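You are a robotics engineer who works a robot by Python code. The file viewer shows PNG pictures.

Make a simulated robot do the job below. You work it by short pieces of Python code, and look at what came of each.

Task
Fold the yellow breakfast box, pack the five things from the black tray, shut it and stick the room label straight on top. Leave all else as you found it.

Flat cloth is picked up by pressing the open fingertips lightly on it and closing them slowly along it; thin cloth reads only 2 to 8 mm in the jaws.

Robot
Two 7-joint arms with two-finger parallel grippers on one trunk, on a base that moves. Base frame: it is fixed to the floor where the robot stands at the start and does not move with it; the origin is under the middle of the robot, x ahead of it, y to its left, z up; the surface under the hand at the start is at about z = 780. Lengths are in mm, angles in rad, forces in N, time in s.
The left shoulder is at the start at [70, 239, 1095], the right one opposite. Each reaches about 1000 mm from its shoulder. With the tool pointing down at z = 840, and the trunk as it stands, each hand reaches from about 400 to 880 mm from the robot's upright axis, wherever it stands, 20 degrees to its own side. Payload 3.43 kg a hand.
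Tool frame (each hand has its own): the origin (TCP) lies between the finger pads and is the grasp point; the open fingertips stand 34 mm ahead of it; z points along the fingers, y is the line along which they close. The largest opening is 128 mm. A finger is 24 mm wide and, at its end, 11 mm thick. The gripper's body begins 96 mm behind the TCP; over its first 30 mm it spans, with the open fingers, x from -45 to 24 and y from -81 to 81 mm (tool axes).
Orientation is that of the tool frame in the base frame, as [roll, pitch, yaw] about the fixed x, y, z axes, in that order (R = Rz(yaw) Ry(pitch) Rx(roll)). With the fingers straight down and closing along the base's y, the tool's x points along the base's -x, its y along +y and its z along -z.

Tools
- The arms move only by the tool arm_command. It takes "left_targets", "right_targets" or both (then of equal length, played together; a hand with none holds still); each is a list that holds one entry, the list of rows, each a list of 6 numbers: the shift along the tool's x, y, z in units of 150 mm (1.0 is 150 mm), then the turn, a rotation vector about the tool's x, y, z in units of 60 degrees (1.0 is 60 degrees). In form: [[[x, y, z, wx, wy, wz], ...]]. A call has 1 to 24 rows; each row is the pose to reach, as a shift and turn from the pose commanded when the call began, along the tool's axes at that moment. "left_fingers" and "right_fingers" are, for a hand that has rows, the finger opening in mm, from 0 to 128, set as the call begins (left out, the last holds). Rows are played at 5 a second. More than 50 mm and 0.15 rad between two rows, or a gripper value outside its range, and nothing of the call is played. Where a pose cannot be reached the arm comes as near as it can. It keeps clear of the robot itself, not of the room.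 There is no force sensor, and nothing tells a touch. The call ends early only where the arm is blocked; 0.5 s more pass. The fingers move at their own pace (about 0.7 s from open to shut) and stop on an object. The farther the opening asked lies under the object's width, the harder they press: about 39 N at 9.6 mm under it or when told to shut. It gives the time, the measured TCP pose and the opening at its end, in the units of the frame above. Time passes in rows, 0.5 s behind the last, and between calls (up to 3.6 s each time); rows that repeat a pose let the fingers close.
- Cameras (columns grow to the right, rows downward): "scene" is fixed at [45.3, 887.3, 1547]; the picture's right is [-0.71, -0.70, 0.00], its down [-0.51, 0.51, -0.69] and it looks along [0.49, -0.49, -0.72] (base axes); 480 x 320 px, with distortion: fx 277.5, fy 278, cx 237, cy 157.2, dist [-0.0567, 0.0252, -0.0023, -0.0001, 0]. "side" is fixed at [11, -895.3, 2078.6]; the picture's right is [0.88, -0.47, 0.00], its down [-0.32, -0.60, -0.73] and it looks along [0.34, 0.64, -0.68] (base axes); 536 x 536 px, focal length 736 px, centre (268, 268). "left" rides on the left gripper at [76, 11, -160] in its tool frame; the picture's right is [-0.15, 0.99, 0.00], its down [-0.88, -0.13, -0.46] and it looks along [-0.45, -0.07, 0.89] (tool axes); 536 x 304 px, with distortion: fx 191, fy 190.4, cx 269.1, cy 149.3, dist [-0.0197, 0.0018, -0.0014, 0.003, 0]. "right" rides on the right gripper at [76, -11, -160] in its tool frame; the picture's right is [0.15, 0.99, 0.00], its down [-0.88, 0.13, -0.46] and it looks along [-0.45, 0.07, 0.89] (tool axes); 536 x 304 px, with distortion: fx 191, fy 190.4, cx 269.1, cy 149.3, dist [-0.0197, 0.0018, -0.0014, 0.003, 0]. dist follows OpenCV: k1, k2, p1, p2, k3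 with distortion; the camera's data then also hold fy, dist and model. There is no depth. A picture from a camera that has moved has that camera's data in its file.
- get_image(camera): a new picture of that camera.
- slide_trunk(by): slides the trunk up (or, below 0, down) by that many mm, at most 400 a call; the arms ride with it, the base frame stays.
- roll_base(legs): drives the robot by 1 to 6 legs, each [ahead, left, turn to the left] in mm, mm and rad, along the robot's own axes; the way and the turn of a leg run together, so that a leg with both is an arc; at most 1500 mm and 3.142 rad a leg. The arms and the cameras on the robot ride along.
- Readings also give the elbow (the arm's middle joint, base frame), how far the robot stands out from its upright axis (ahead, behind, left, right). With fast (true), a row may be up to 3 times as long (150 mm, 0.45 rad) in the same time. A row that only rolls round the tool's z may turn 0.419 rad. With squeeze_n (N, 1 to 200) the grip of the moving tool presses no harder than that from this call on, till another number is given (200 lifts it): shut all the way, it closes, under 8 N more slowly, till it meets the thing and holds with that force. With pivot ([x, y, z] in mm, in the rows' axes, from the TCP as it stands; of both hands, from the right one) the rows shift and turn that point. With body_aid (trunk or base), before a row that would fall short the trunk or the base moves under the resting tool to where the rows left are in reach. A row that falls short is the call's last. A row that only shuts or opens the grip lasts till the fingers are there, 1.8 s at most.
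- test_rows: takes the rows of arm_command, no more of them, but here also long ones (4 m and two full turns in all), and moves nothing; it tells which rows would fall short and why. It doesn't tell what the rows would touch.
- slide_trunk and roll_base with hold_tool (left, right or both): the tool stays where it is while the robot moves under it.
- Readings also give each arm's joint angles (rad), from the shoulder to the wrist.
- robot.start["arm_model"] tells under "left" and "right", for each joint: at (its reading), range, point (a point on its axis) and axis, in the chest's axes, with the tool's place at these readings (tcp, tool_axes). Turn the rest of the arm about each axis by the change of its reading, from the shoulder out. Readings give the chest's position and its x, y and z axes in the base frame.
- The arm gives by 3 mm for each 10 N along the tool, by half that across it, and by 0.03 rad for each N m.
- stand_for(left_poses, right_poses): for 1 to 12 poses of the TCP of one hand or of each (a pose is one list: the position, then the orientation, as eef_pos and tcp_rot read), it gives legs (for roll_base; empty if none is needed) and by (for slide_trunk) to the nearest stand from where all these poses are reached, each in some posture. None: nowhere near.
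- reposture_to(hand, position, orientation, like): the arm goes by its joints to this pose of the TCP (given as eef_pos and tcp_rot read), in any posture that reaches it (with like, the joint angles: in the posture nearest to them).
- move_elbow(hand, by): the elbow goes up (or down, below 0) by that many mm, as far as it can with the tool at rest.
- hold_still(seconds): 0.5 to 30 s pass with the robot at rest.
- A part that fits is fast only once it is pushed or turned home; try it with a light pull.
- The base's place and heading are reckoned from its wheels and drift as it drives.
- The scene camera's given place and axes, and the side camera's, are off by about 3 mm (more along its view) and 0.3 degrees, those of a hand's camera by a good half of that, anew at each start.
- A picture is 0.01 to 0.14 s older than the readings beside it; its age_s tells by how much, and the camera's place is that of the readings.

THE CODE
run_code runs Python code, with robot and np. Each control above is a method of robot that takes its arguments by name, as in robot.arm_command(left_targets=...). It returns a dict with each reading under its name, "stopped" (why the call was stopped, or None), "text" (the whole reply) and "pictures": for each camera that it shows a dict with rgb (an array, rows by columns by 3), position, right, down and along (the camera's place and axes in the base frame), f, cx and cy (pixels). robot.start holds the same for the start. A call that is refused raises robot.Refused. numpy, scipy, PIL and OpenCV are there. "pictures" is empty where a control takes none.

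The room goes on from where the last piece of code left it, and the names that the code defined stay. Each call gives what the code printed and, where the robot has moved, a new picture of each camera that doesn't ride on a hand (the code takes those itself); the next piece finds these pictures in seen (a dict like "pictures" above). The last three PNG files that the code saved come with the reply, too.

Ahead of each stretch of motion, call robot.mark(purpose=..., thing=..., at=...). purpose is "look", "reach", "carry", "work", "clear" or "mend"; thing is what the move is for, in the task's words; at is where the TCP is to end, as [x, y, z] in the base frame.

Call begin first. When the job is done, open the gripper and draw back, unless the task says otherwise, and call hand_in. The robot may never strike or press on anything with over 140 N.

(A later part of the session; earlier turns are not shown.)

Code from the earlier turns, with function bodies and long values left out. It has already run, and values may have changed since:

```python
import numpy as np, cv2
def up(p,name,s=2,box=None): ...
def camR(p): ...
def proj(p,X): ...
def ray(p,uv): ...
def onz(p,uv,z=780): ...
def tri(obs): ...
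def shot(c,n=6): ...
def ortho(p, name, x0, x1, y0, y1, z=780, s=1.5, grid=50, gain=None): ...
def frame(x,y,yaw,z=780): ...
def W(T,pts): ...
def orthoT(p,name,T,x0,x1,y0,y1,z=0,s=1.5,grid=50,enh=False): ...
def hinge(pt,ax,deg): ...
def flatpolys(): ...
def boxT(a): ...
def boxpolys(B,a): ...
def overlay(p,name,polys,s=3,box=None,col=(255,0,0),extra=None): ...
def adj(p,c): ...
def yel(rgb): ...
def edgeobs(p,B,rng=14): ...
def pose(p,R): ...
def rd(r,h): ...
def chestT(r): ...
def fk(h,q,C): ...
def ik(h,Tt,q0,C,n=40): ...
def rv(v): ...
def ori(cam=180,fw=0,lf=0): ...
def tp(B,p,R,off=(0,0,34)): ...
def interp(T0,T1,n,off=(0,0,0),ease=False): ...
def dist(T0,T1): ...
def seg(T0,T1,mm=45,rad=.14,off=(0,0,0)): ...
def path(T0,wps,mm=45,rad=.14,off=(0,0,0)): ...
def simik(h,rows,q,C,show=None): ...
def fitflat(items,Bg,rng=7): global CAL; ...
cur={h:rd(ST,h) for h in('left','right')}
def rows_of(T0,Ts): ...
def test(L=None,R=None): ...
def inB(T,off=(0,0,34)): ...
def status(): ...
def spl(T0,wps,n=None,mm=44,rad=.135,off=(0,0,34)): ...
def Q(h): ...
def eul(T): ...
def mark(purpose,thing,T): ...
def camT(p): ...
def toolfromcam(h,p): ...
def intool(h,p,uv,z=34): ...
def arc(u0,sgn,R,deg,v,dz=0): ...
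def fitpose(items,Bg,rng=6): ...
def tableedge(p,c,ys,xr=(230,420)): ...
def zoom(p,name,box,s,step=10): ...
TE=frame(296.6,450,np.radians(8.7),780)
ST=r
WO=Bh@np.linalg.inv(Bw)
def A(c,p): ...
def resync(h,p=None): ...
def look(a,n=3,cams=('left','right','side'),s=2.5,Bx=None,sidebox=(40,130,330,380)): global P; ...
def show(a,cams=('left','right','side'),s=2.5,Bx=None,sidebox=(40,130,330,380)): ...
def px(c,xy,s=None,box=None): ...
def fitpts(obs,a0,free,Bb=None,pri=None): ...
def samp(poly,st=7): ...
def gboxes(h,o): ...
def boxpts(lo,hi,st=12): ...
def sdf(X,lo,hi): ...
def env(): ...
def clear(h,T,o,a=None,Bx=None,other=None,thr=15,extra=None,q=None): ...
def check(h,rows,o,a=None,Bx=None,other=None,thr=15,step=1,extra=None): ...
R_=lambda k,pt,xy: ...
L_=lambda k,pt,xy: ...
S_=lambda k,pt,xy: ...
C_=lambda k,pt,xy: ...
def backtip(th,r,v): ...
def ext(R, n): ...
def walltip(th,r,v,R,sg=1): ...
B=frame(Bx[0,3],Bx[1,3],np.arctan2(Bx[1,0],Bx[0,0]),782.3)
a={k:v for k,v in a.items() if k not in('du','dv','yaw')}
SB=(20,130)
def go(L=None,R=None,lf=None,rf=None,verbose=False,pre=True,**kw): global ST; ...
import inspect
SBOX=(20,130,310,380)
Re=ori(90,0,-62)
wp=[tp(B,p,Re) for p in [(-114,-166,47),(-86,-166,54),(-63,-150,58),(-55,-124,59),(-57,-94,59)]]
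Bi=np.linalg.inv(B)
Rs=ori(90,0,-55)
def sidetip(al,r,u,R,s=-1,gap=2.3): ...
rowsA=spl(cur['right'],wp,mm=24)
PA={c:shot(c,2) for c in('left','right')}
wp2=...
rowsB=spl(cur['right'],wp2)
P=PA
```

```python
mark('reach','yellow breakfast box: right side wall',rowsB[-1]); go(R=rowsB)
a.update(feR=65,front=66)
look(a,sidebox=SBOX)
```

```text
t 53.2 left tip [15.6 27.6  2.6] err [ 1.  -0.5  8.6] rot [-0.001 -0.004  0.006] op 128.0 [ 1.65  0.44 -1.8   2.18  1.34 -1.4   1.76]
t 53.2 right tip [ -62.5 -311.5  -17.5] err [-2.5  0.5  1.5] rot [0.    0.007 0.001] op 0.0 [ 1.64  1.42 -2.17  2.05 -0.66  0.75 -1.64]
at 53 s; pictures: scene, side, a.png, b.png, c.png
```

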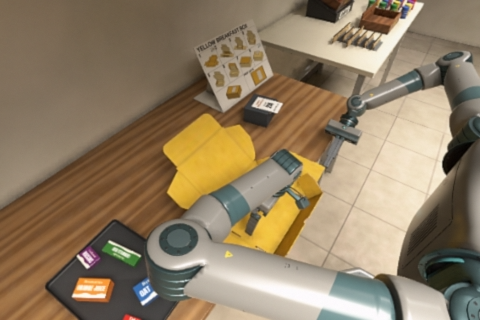

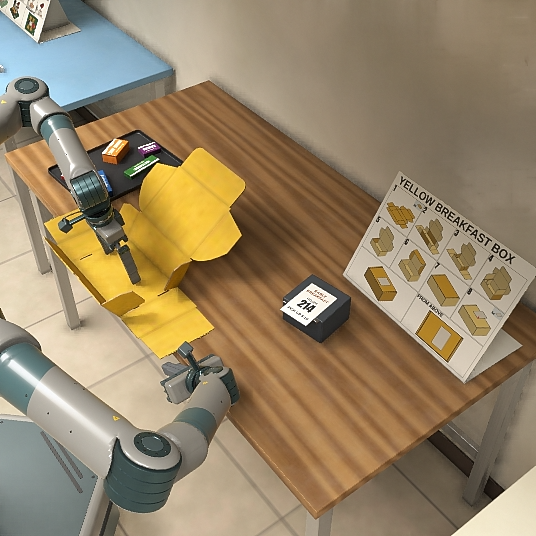

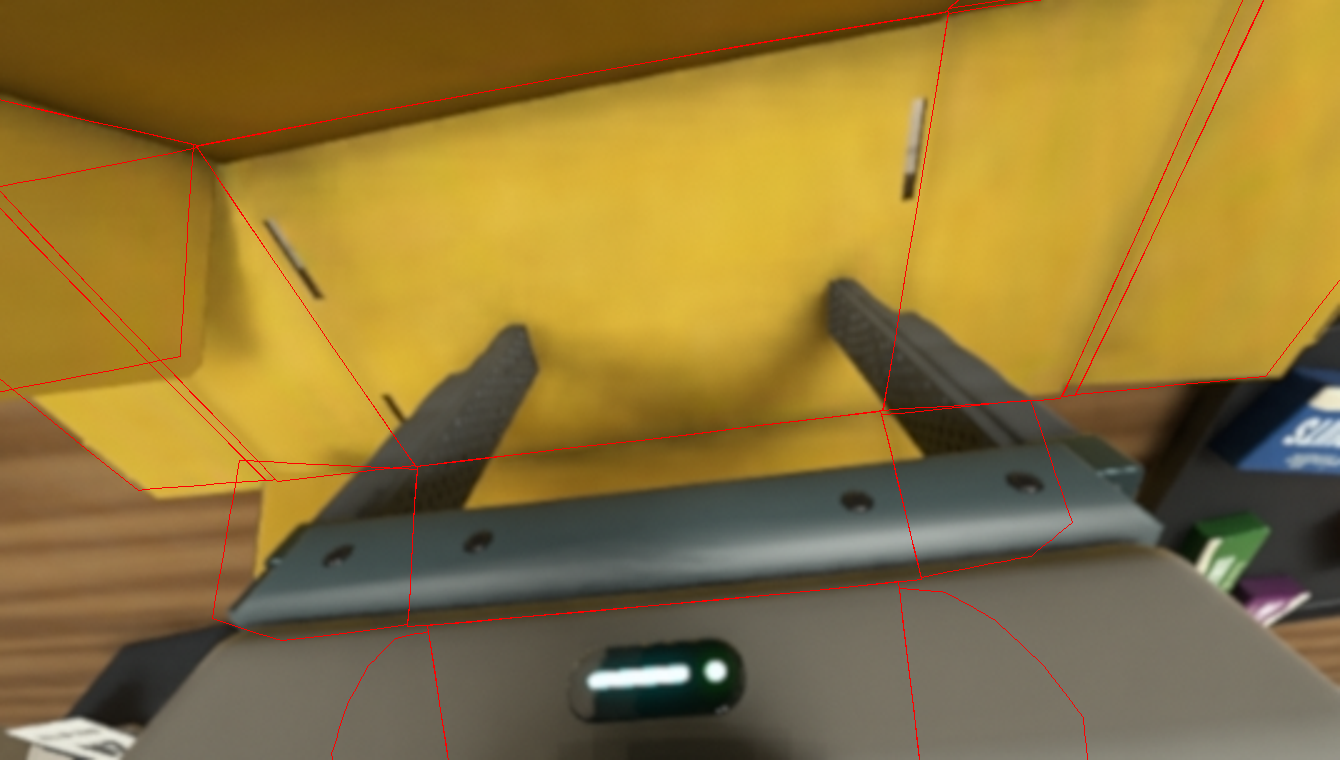

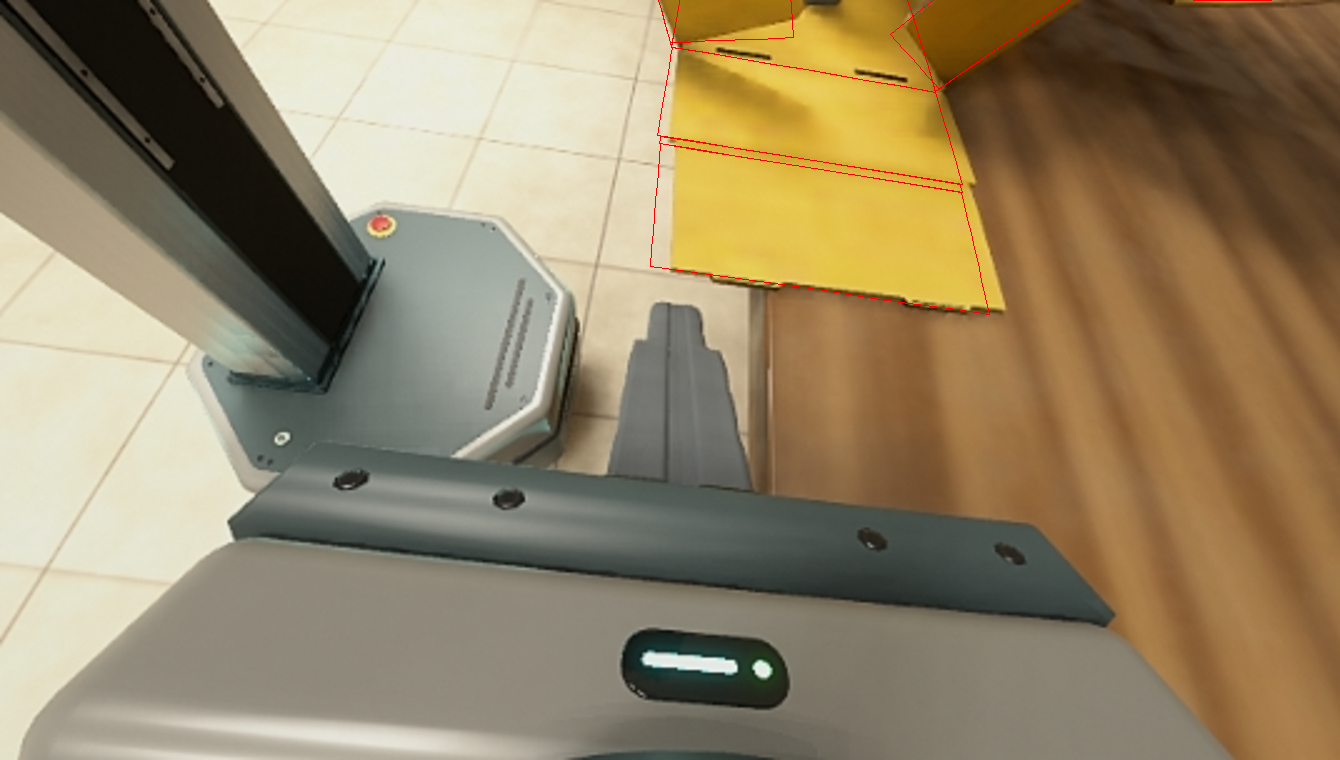

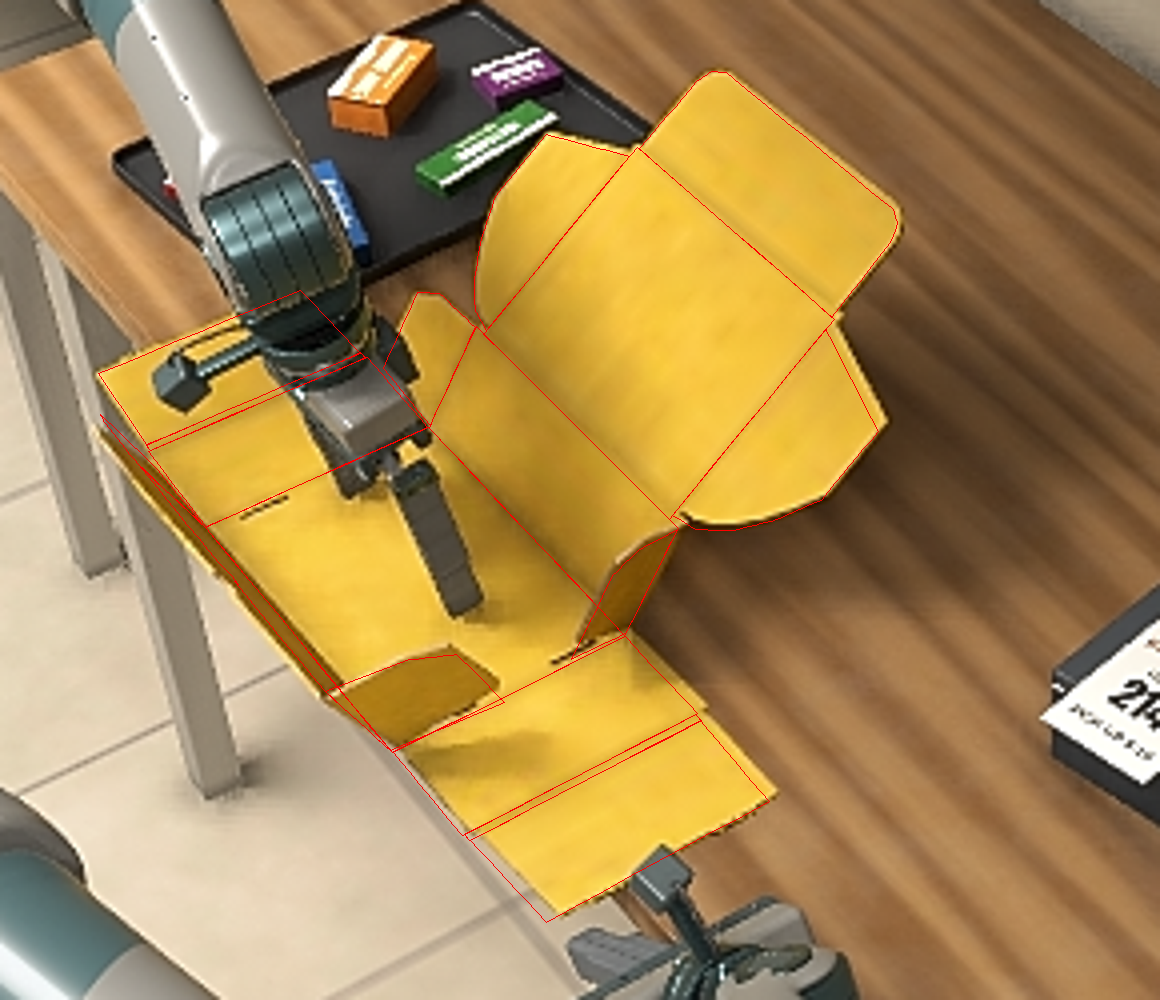

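```python
obs=[R_('iR',(-76,-293.5),(671,269)),R_('iR',(76,-293.5),(1004,310)),R_('oR',(81.5,-208),(975,186)),
 S_('iR',(-76,-293.5),(560,913)),S_('iR',(76,-293.5),(777,791)),S_('iL',(-76,293.5),(97,374)),
 L_('iR',(76,-293.5),(157,498)),L_('iL',(76,293.5),(1283,377)),
 S_('feR',(-84.5,-201),(499,683)),S_('feR',(-145,-201),(452,646)),S_('front',(-162,-124),(326,697)),L_('feR',(-84.5,-201),(202,371)),
 S_('beR',(84.5,-201),(580,648)),S_('beR',(145,-201),(613,568)),S_('back',(162,-124),(682,528)),S_('dR',(288,-188),(887,421)),S_('dL',(288,188),(547,132))]
a2,B2=fitpts(obs,a,['du','dv','yaw','front','feR','back','beR','lid','oL'])
show(a2,Bx=B2,sidebox=SBOX)
for nm,c,pts in[('Rslots','right',[(718,50),(770,57),(856,72),(907,79)]),('Rtabs','right',[(713,278),(779,286),(905,301),(968,309)]),('Lslots','left',[(267,220),(320,298),(386,396),(920,99),(908,199)])]:
    print(nm,W(np.linalg.inv(B2),onz(A(c,P[c]),np.array([px(c,p) for p in pts]),782.3))[:,:2].round(1).tolist())
```

```text
{'du': np.float64(3.2), 'dv': np.float64(2.1), 'yaw': np.float64(1.0), 'front': np.float64(62.0), 'feR': np.float64(70.4), 'back': np.float64(55.1), 'beR': np.float64(64.4), 'lid': np.float64(-20.2), 'oL': np.float64(6.1)} res [-0.4 -0.6  0.7  0.4 -0.5 -1.5 -0.4  0.4  0.2  0.2 -0.6 -0.7 -0.7  0.3 -0.1 -0.2  1.5 -0.   0.1 -1.4 -0.1 -0.9 -0.4  1.8 -1.   0.5  1.1 -0.6  0.2 -1.8 -0.7
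  0.9 -0.4  0.3]
Rslots [[-59.6, -120.9], [-27.6, -119.4], [26.4, -120.5], [59.5, -118.9]]
Rtabs [[-57.4, -296.2], [-28.6, -296.0], [28.1, -295.3], [57.5, -295.2]]
Lslots [[-60.1, -118.1], [-26.7, -118.0], [27.3, -118.3], [-60.1, 119.2], [-26.8, 119.6]]
at 53 s; pictures: a.png, b.png, c.png
```

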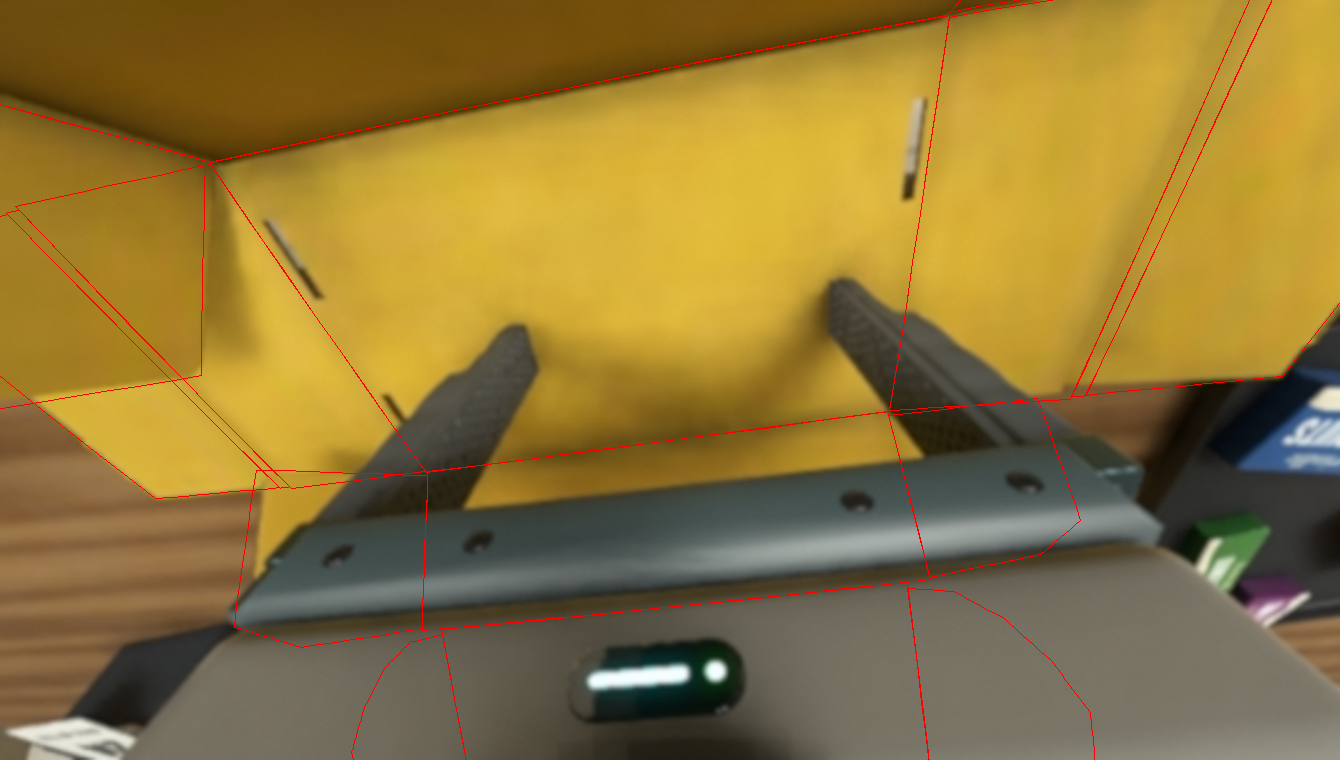

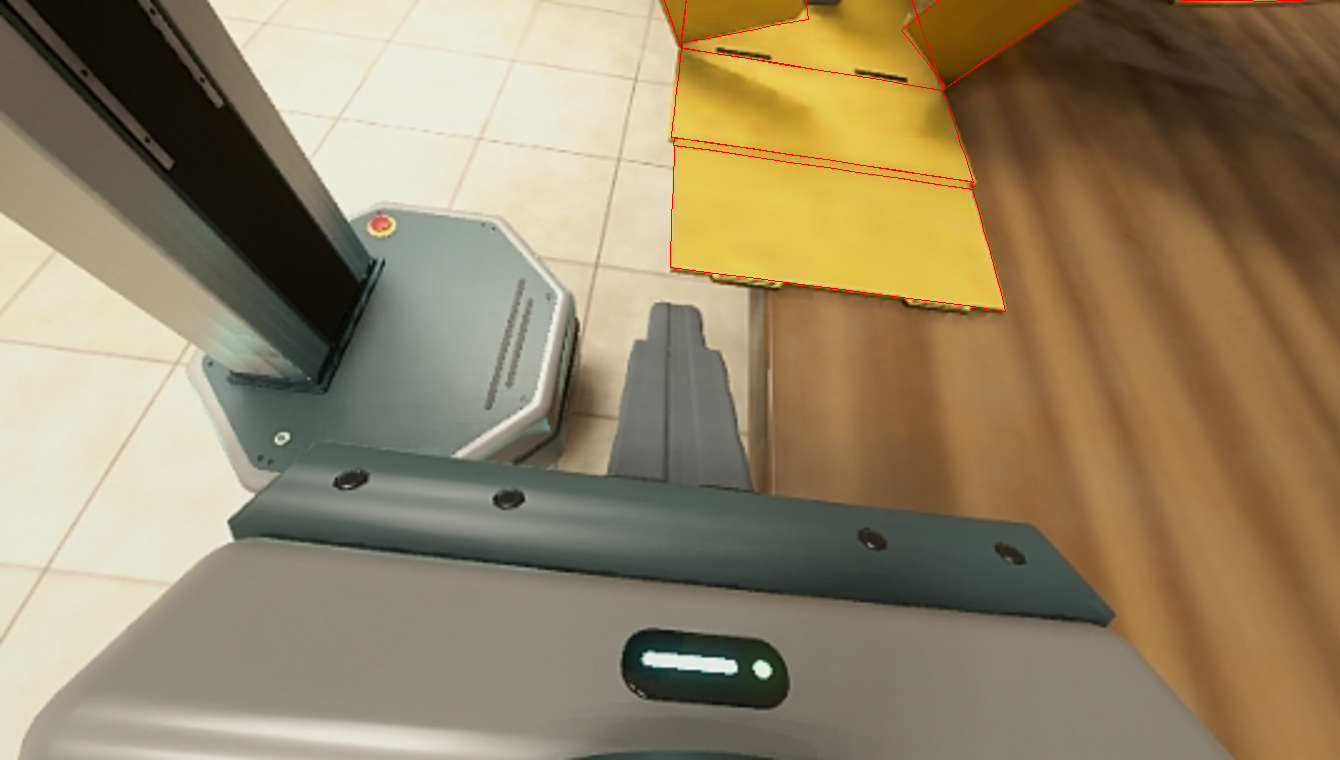

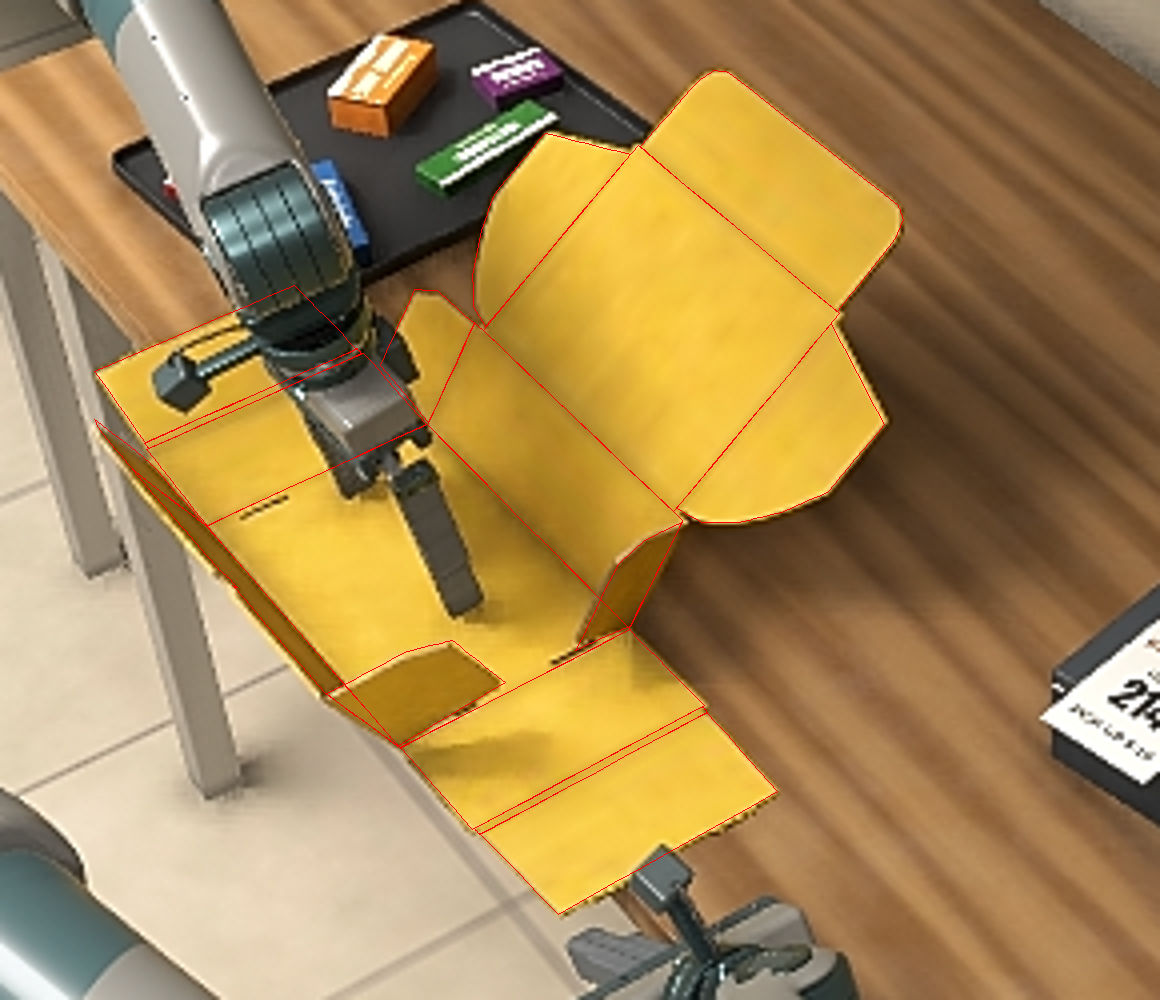

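```python
B=B2; a={k:float(v) for k,v in a2.items() if k not in('du','dv','yaw')}
print(a, inB(cur['right']).round(1), inB(rd(ST,'left')).round(1))
for al in(100,105,110,115,120):
  print(al,clear('left',rd(ST,'left'),128,a|{'oR':al,'iR':7,'feR':130,'beR':122},thr=25))
wp=[tp(B,p,Rs) for p in[(-62,-292,-19),(-60,-277,-13),(-57,-266,18),(-52,-248,40),(-45,-213,42),(-38,-183,39),(-32,-164,44),(-30,-149,48),(-30,-134,48),(-30,-123,46),(-30,-115,43)]]
rowsC=spl(cur['right'],wp,mm=22)
test(R=rowsC); check('right',rowsC,0,{k:v for k,v in a.items()}|{'oR':130,'feR':150,'beR':140},other=(cur['left'],128),thr=14)
overlay(A('right',PA['right']),'a.png',[W(rd(ST,'left'),np.array([[x,y,z] for x,y,z in[(-45,-81,-160),(26,-81,-160),(26,-81,-96),(-45,-81,-96)]]))],2.5)
up(P['side'],'b.png',6,(40,150,160,300))
```

```text
{'back': 55.14812000896237, 'lid': -20.23809661312701, 'oL': 6.138177544639581, 'dR': -9.0, 'beL': -5.0, 'beR': 64.41356721201115, 'front': 61.96881264422845, 'feR': 70.42556763447661} [ -68.9 -312.9  -19. ] [12.8 25.3  2.6]
100 [(1.5, 'f+', 'base'), (1.9, 'f-', 'base'), (2.8, 'f+', 'table'), (2.8, 'f-', 'table'), (24.7, 'f+', 'oL')]
105 [(1.5, 'f+', 'base'), (1.9, 'f-', 'base'), (2.8, 'f+', 'table'), (2.8, 'f-', 'table'), (16.9, 'body', 'iR'), (24.7, 'f+', 'oL')]
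110 [(1.5, 'f+', 'base'), (1.9, 'f-', 'base'), (2.8, 'f+', 'table'), (2.8, 'f-', 'table'), (3.2, 'body', 'iR'), (13.7, 'F-', 'iR'), (24.7, 'f+', 'oL')]
115 [(-9.9, 'body', 'iR'), (1.5, 'F-', 'iR'), (1.5, 'f+', 'base'), (1.9, 'f-', 'base'), (2.8, 'f+', 'table'), (2.8, 'f-', 'table'), (24.7, 'f+', 'oL')]
120 [(-12.7, 'body', 'iR'), (-6.6, 'F-', 'iR'), (1.5, 'f+', 'base'), (1.9, 'f-', 'base'), (2.8, 'f+', 'table'), (2.8, 'f-', 'table'), (24.7, 'f+', 'oL')]
every row is in reach
0 [ -62. -292.  -19.] F+/table:9
1 [ -59. -274.   -9.] F+/table:8 f+/table:14
2 [ -58. -268.   12.] f+/table:13
3 [ -55. -259.   31.] 
4 [ -50. -241.   41.] 
5 [ -46. -220.   42.] 
6 [ -42. -198.   41.] 
7 [ -36. -178.   40.] 
8 [ -31. -158.   46.] 
9 [ -30. -136.   48.] 
10 [ -30. -115.   43.]
at 53 s; pictures: scene, side, a.png, b.png
```

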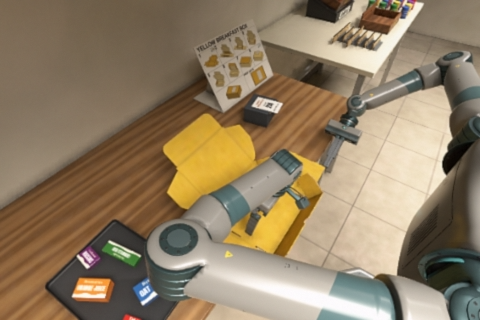

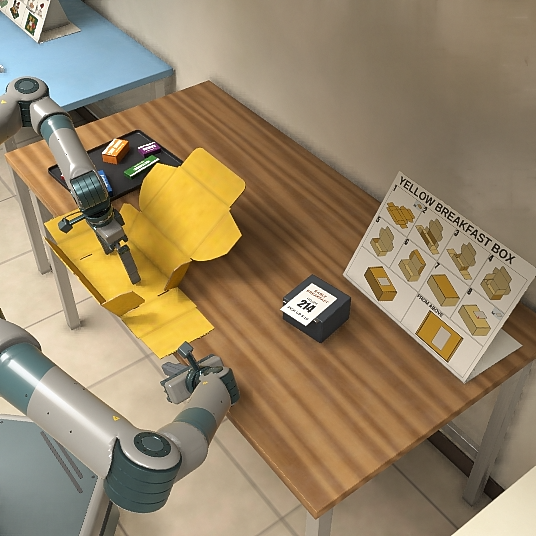

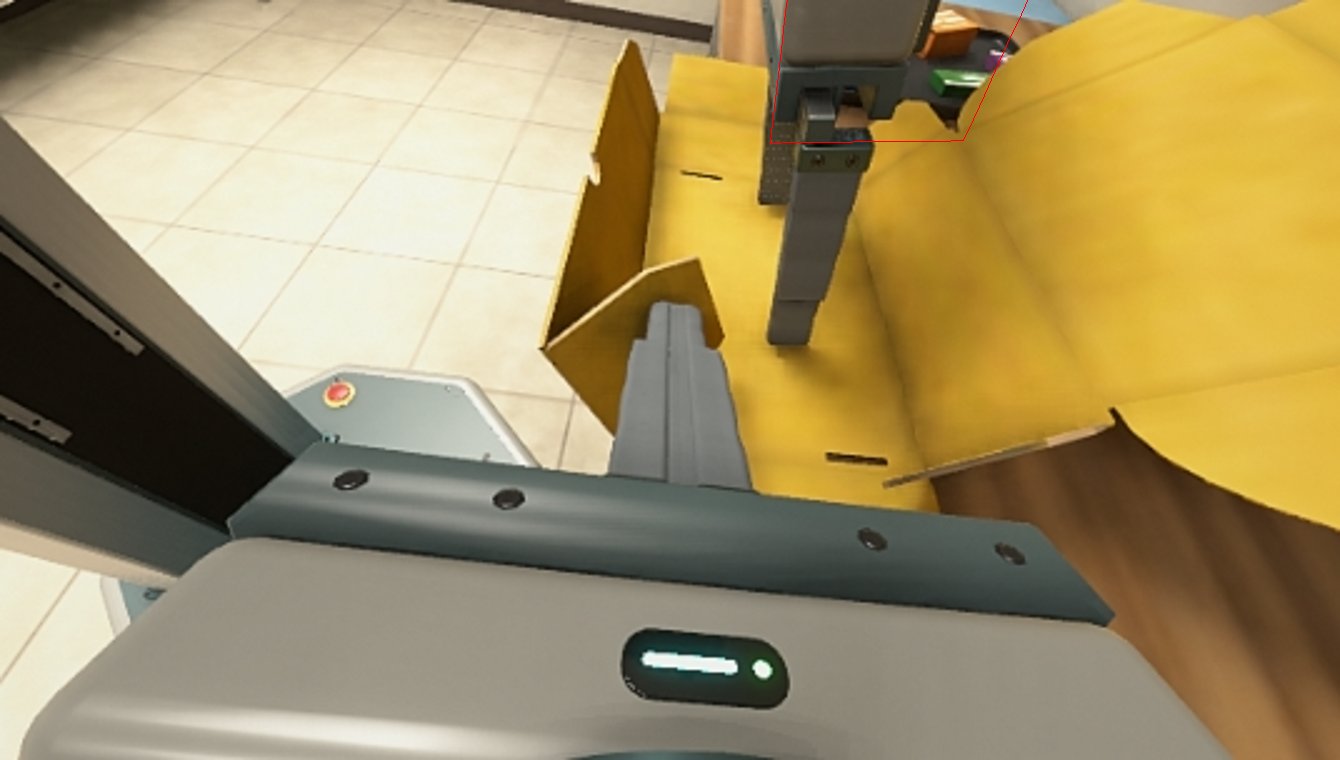

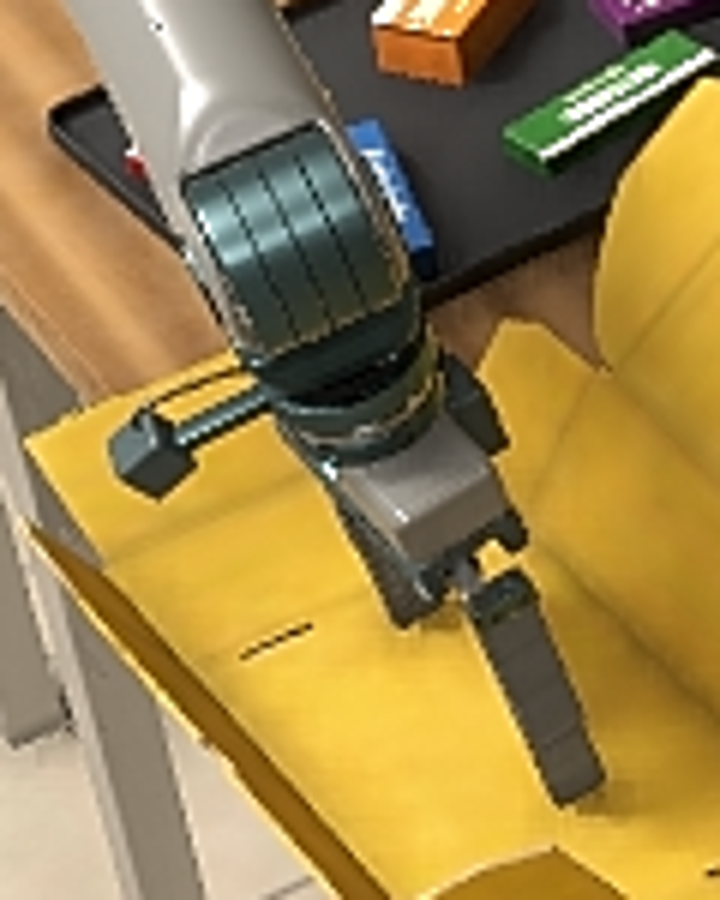

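```python
mark('work','yellow breakfast box: right side wall',rowsC[-1]); go(R=rowsC[:9])
look(a|{'oR':66,'iR':5,'feR':79,'beR':74},sidebox=SBOX)
```

```text
t 55.6 left tip [12.8 25.8  2.6] err [ 1.  -0.   8.6] rot [-0.001 -0.004  0.005] op 127.8 [ 1.65  0.44 -1.8   2.18  1.33 -1.4   1.75]
t 55.6 right tip [ -32.9 -158.7   48.5] err [-2.1 -1.2  2.3] rot [-0.001  0.004  0.001] op 0.0 [ 1.75  1.1  -2.15  2.21 -0.82  0.46 -1.15]
at 56 s; pictures: scene, side, a.png, b.png, c.png
```

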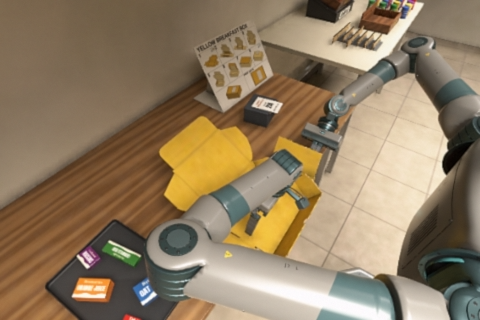

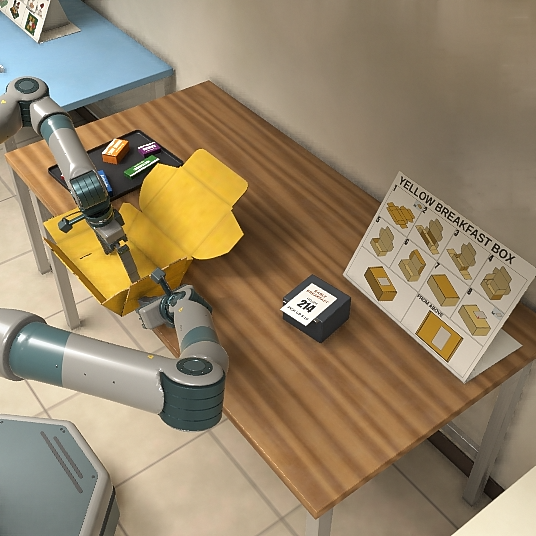

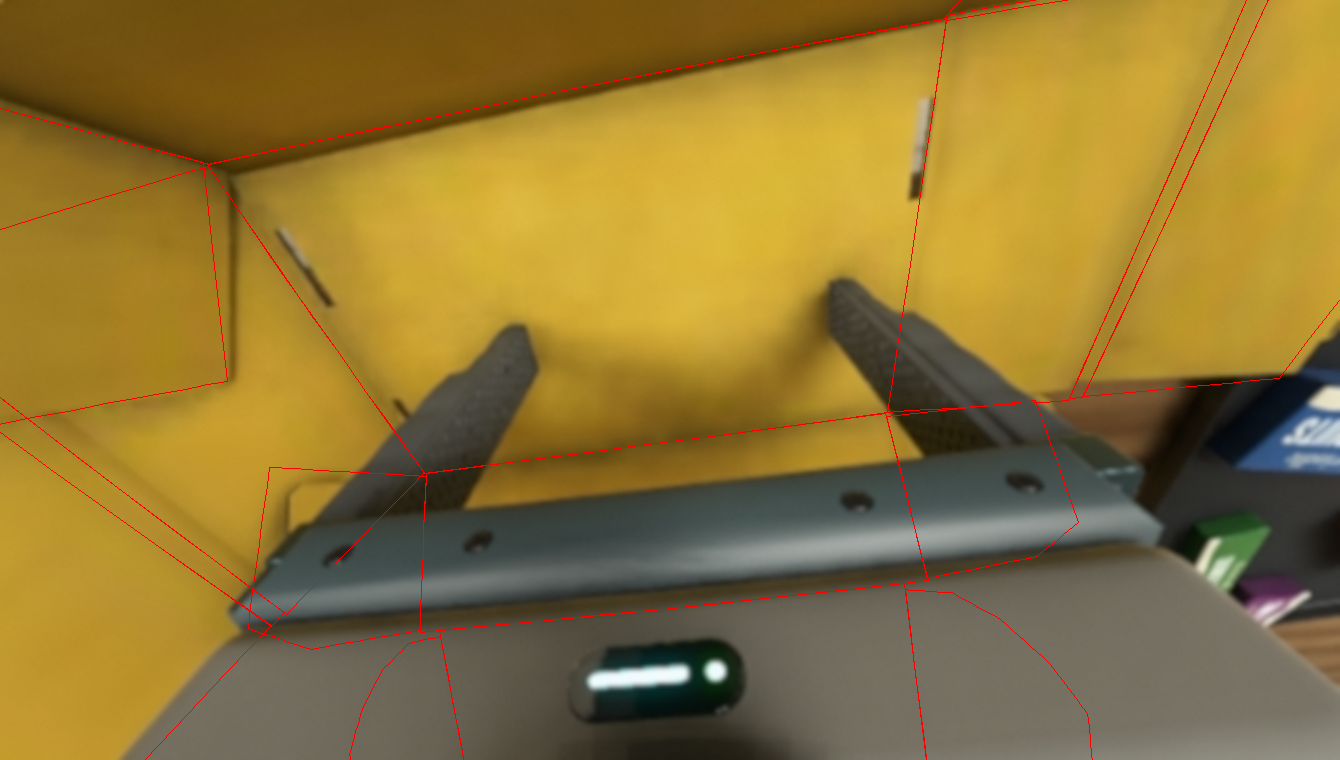

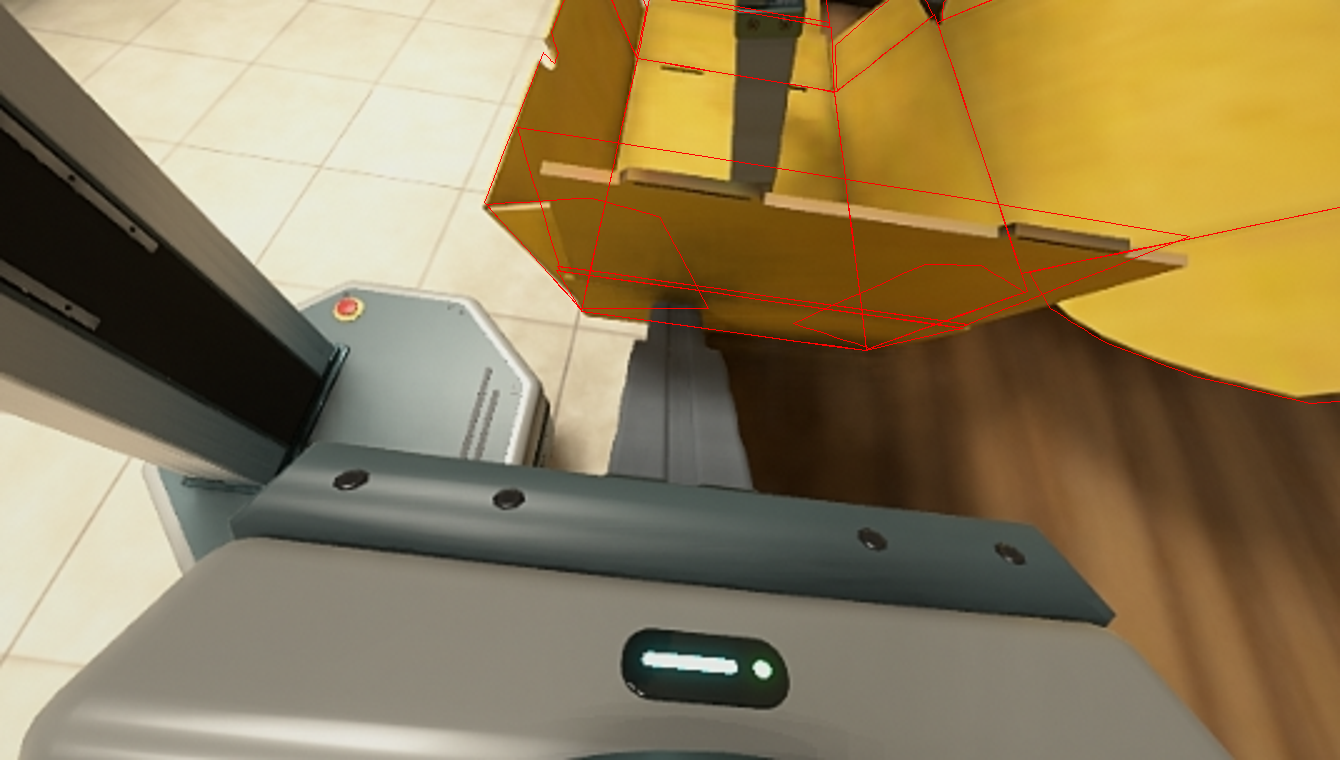

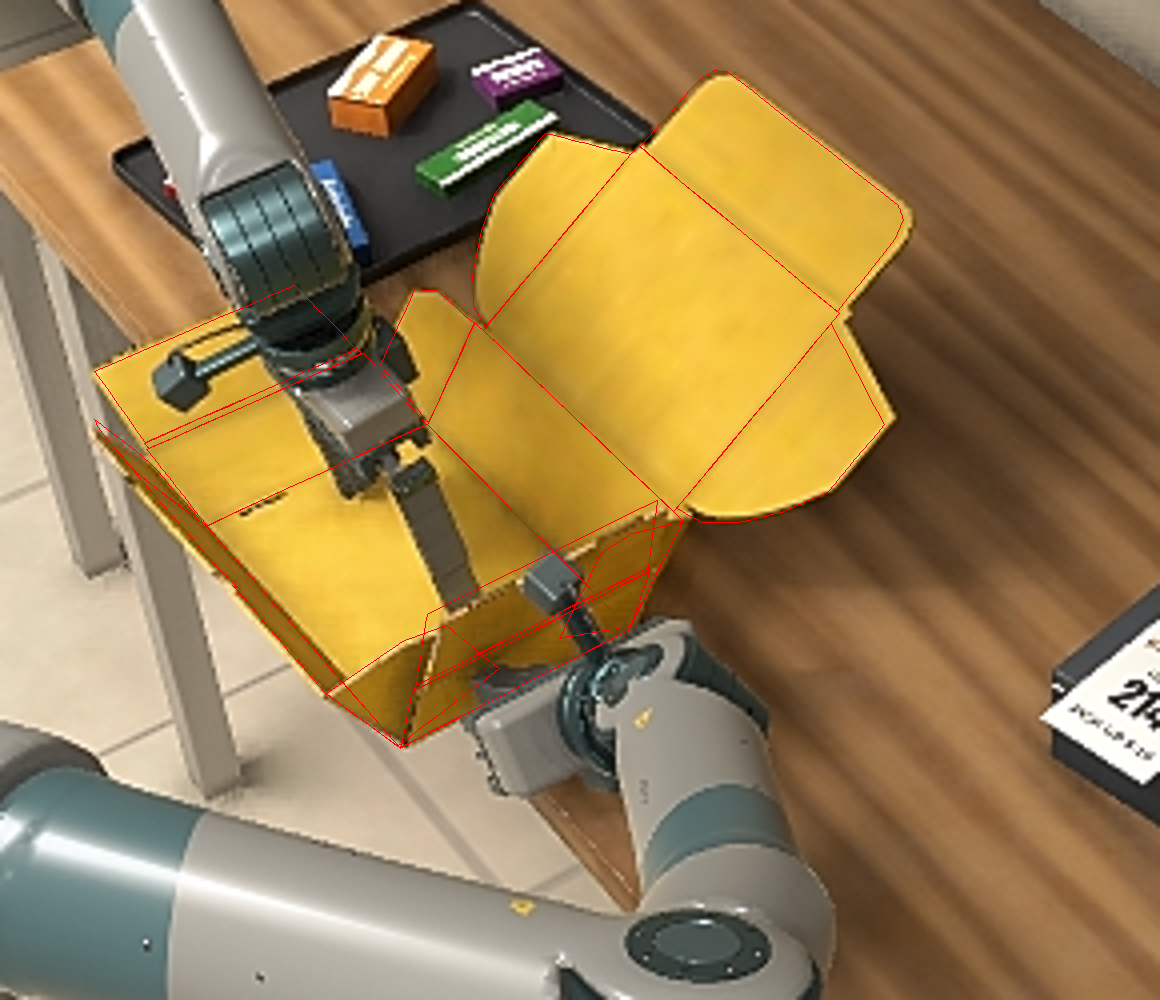

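```python
obs=[R_('iR',(-76,-293.5),(541,162)),R_('iR',(76,-293.5),(1186,256)),R_('oR',(81.5,-208),(968,325)),
 L_('base',(-60,-119),(279,230)),L_('base',(-27,-119),(332,305)),L_('base',(27,-119),(398,401)),L_('base',(-60,119),(926,98)),L_('base',(-27,119),(915,199)),
 S_('iL',(-76,293.5),(99,371)),L_('iL',(76,293.5),(1297,373)),
 S_('front',(-162,-124),(330,696)),L_('feR',(-84.5,-201),(230,381)),R_('front',(-162,-124),(486,207)),
 S_('back',(162,-124),(689,519)),S_('dR',(288,-188),(895,418)),S_('dL',(288,188),(550,133))]
a2,B2=fitpts(obs,a|{'oR':64,'iR':2,'beR':75},['du','dv','yaw','front','feR','back','lid','oL','oR','iR'])
show(a2,Bx=B2,sidebox=SBOX)
```

```text
{'du': np.float64(1.7), 'dv': np.float64(4.8), 'yaw': np.float64(0.9), 'front': np.float64(58.3), 'feR': np.float64(78.0), 'back': np.float64(49.0), 'lid': np.float64(-15.8), 'oL': np.float64(6.2), 'oR': np.float64(63.6), 'iR': np.float64(3.6)} res [-1.1 -0.6  4.4  0.5  0.1  0.2 -0.1  0.1 -0.8  0.2 -0.6  0.2  0.8  0.7  0.2 -0.1 -2.7 -0.3  0.2 -0.7 -1.8 -0.5 -0.1  3.3  0.1 -1.9  0.5 -1.3 -0.3  0.3 -0.2
  0.2]
at 56 s; pictures: a.png, b.png, c.png
```

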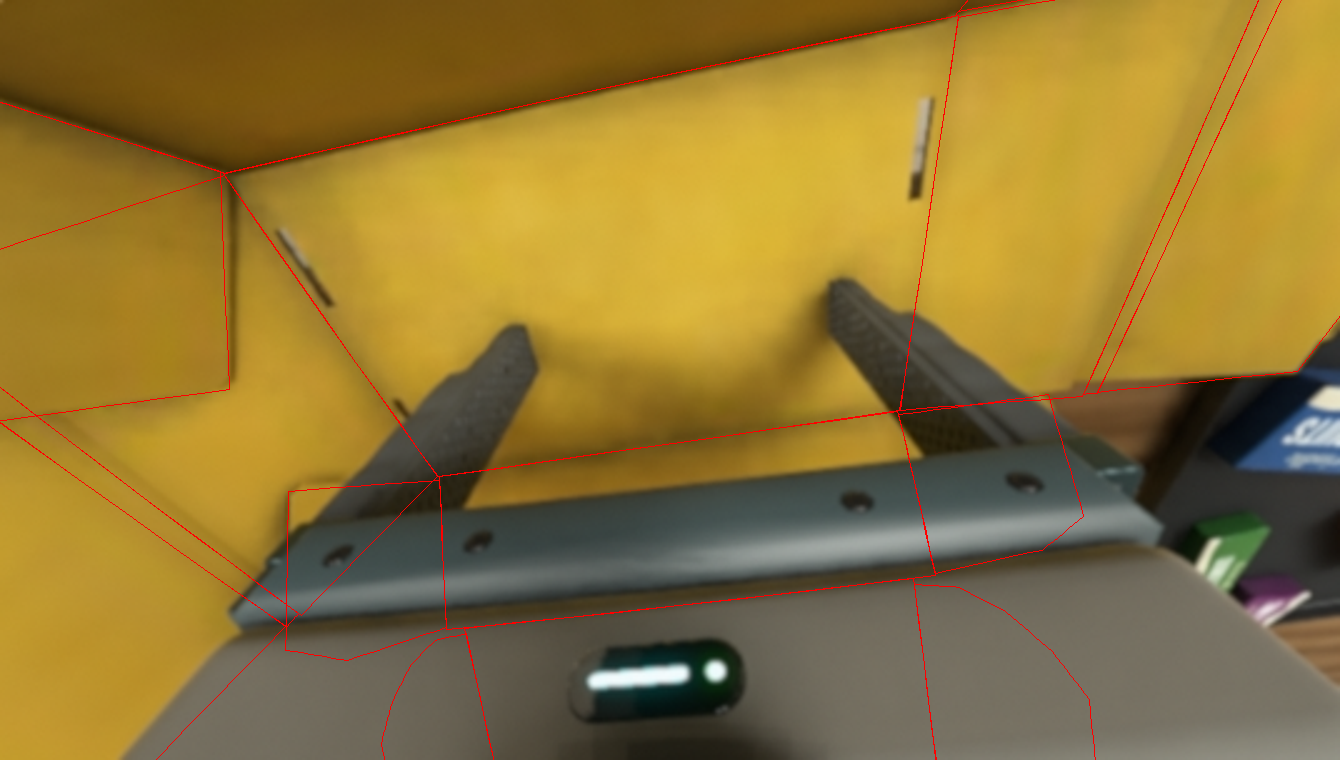

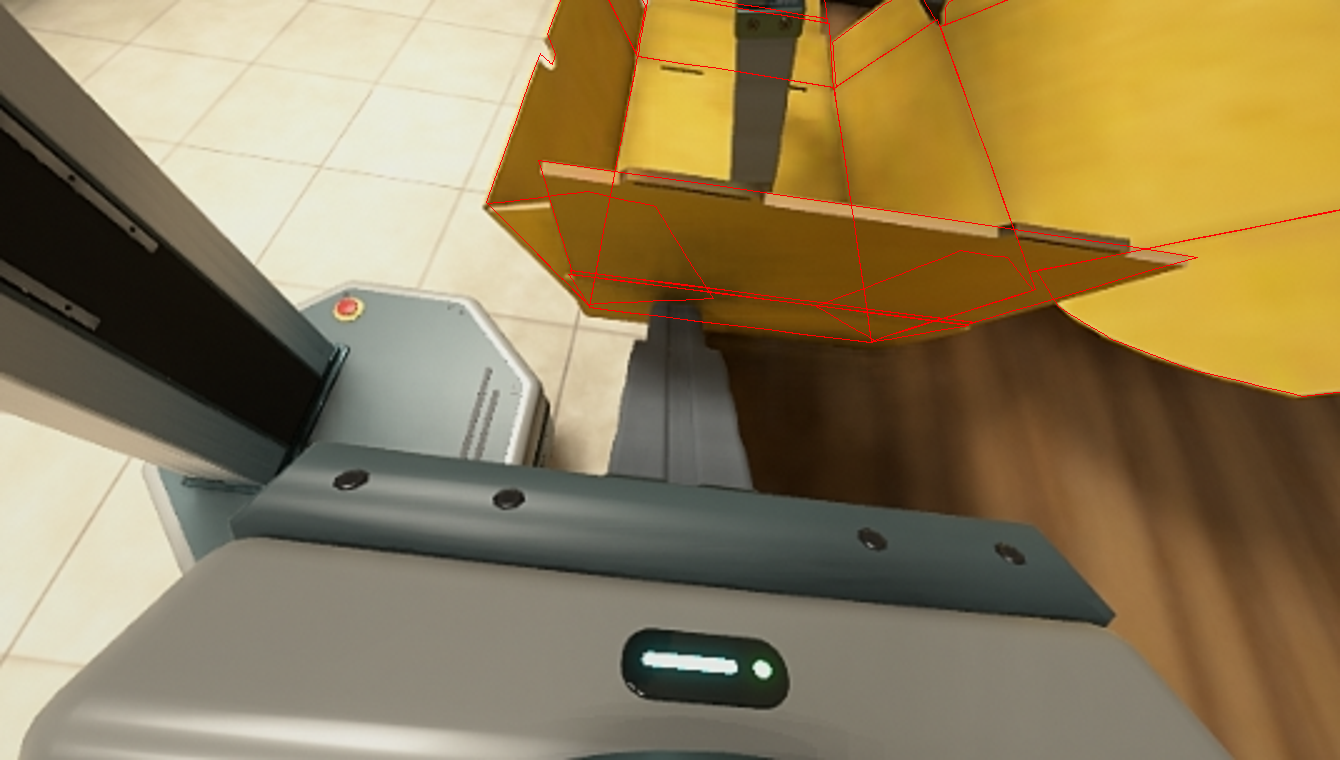

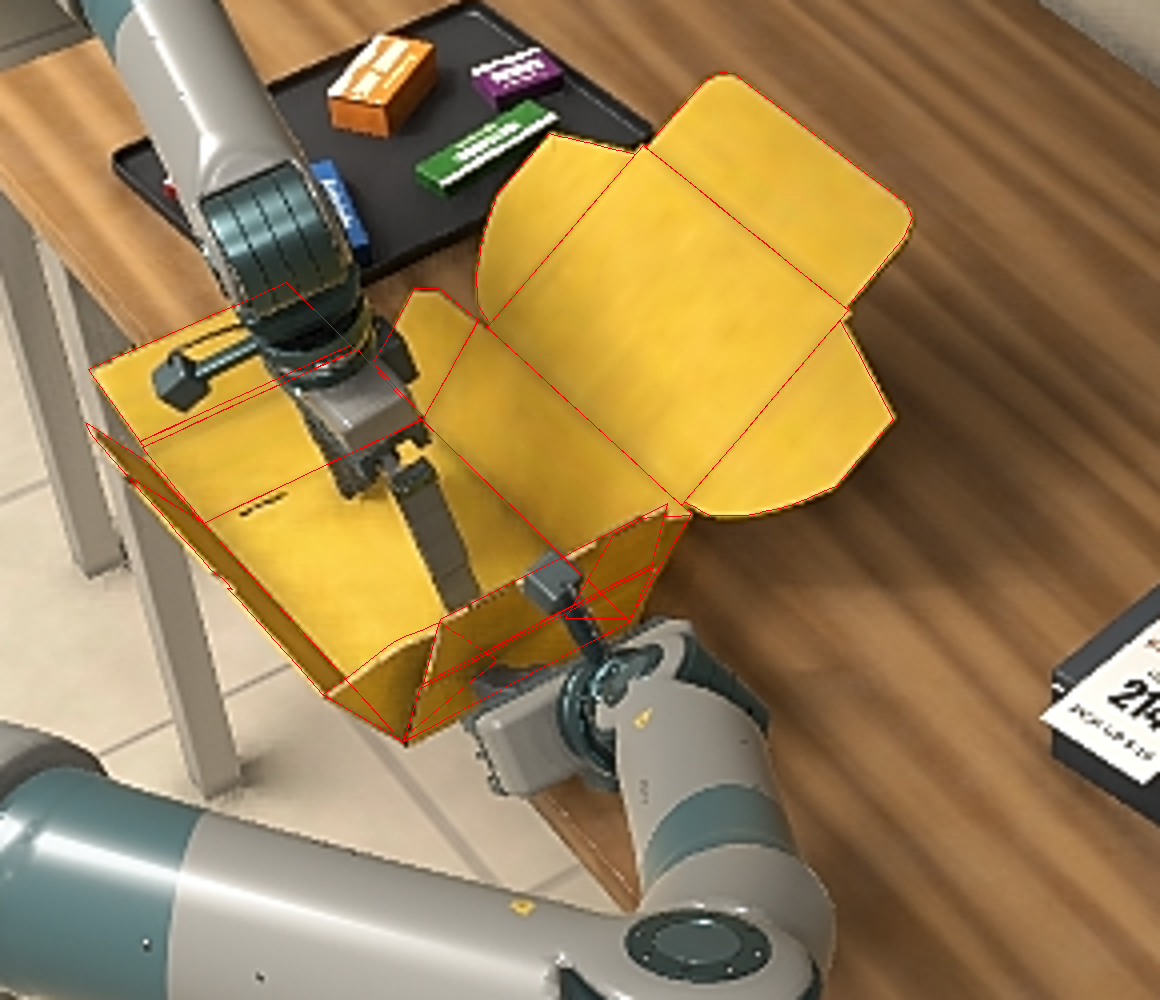

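```python
B=B2; a={k:float(v) for k,v in a2.items() if k not in('du','dv','yaw')}
print(inB(rd(ST,'right')).round(1), sidetip(63.6,62,-30,Rs).round(1))
wp=[tp(B,p,Rs) for p in[(-32,-149,50),(-31,-134,51),(-30,-117,48)]]
rowsD=spl(cur['right'],wp,mm=12)
go(R=rowsD)
look(a|{'oR':106,'iR':4,'feR':125,'beR':115},sidebox=SBOX)
```

```text
[ -37.3 -163.    48.5] [ -30.  -161.5   44.7]
t 57.1 left tip [11.5 20.8  2.7] err [ 1.1 -0.1  8.6] rot [-0.001 -0.006  0.005] op 127.8 [ 1.65  0.44 -1.8   2.18  1.33 -1.4   1.75]
t 57.1 right tip [ -30.2 -118.7   50.2] err [-0.2 -1.7  2.2] rot [-0.001  0.004  0.   ] op 0.0 [ 1.76  0.97 -2.16  2.21 -0.86  0.37 -1.06]
at 57 s; pictures: scene, side, a.png, b.png, c.png
```

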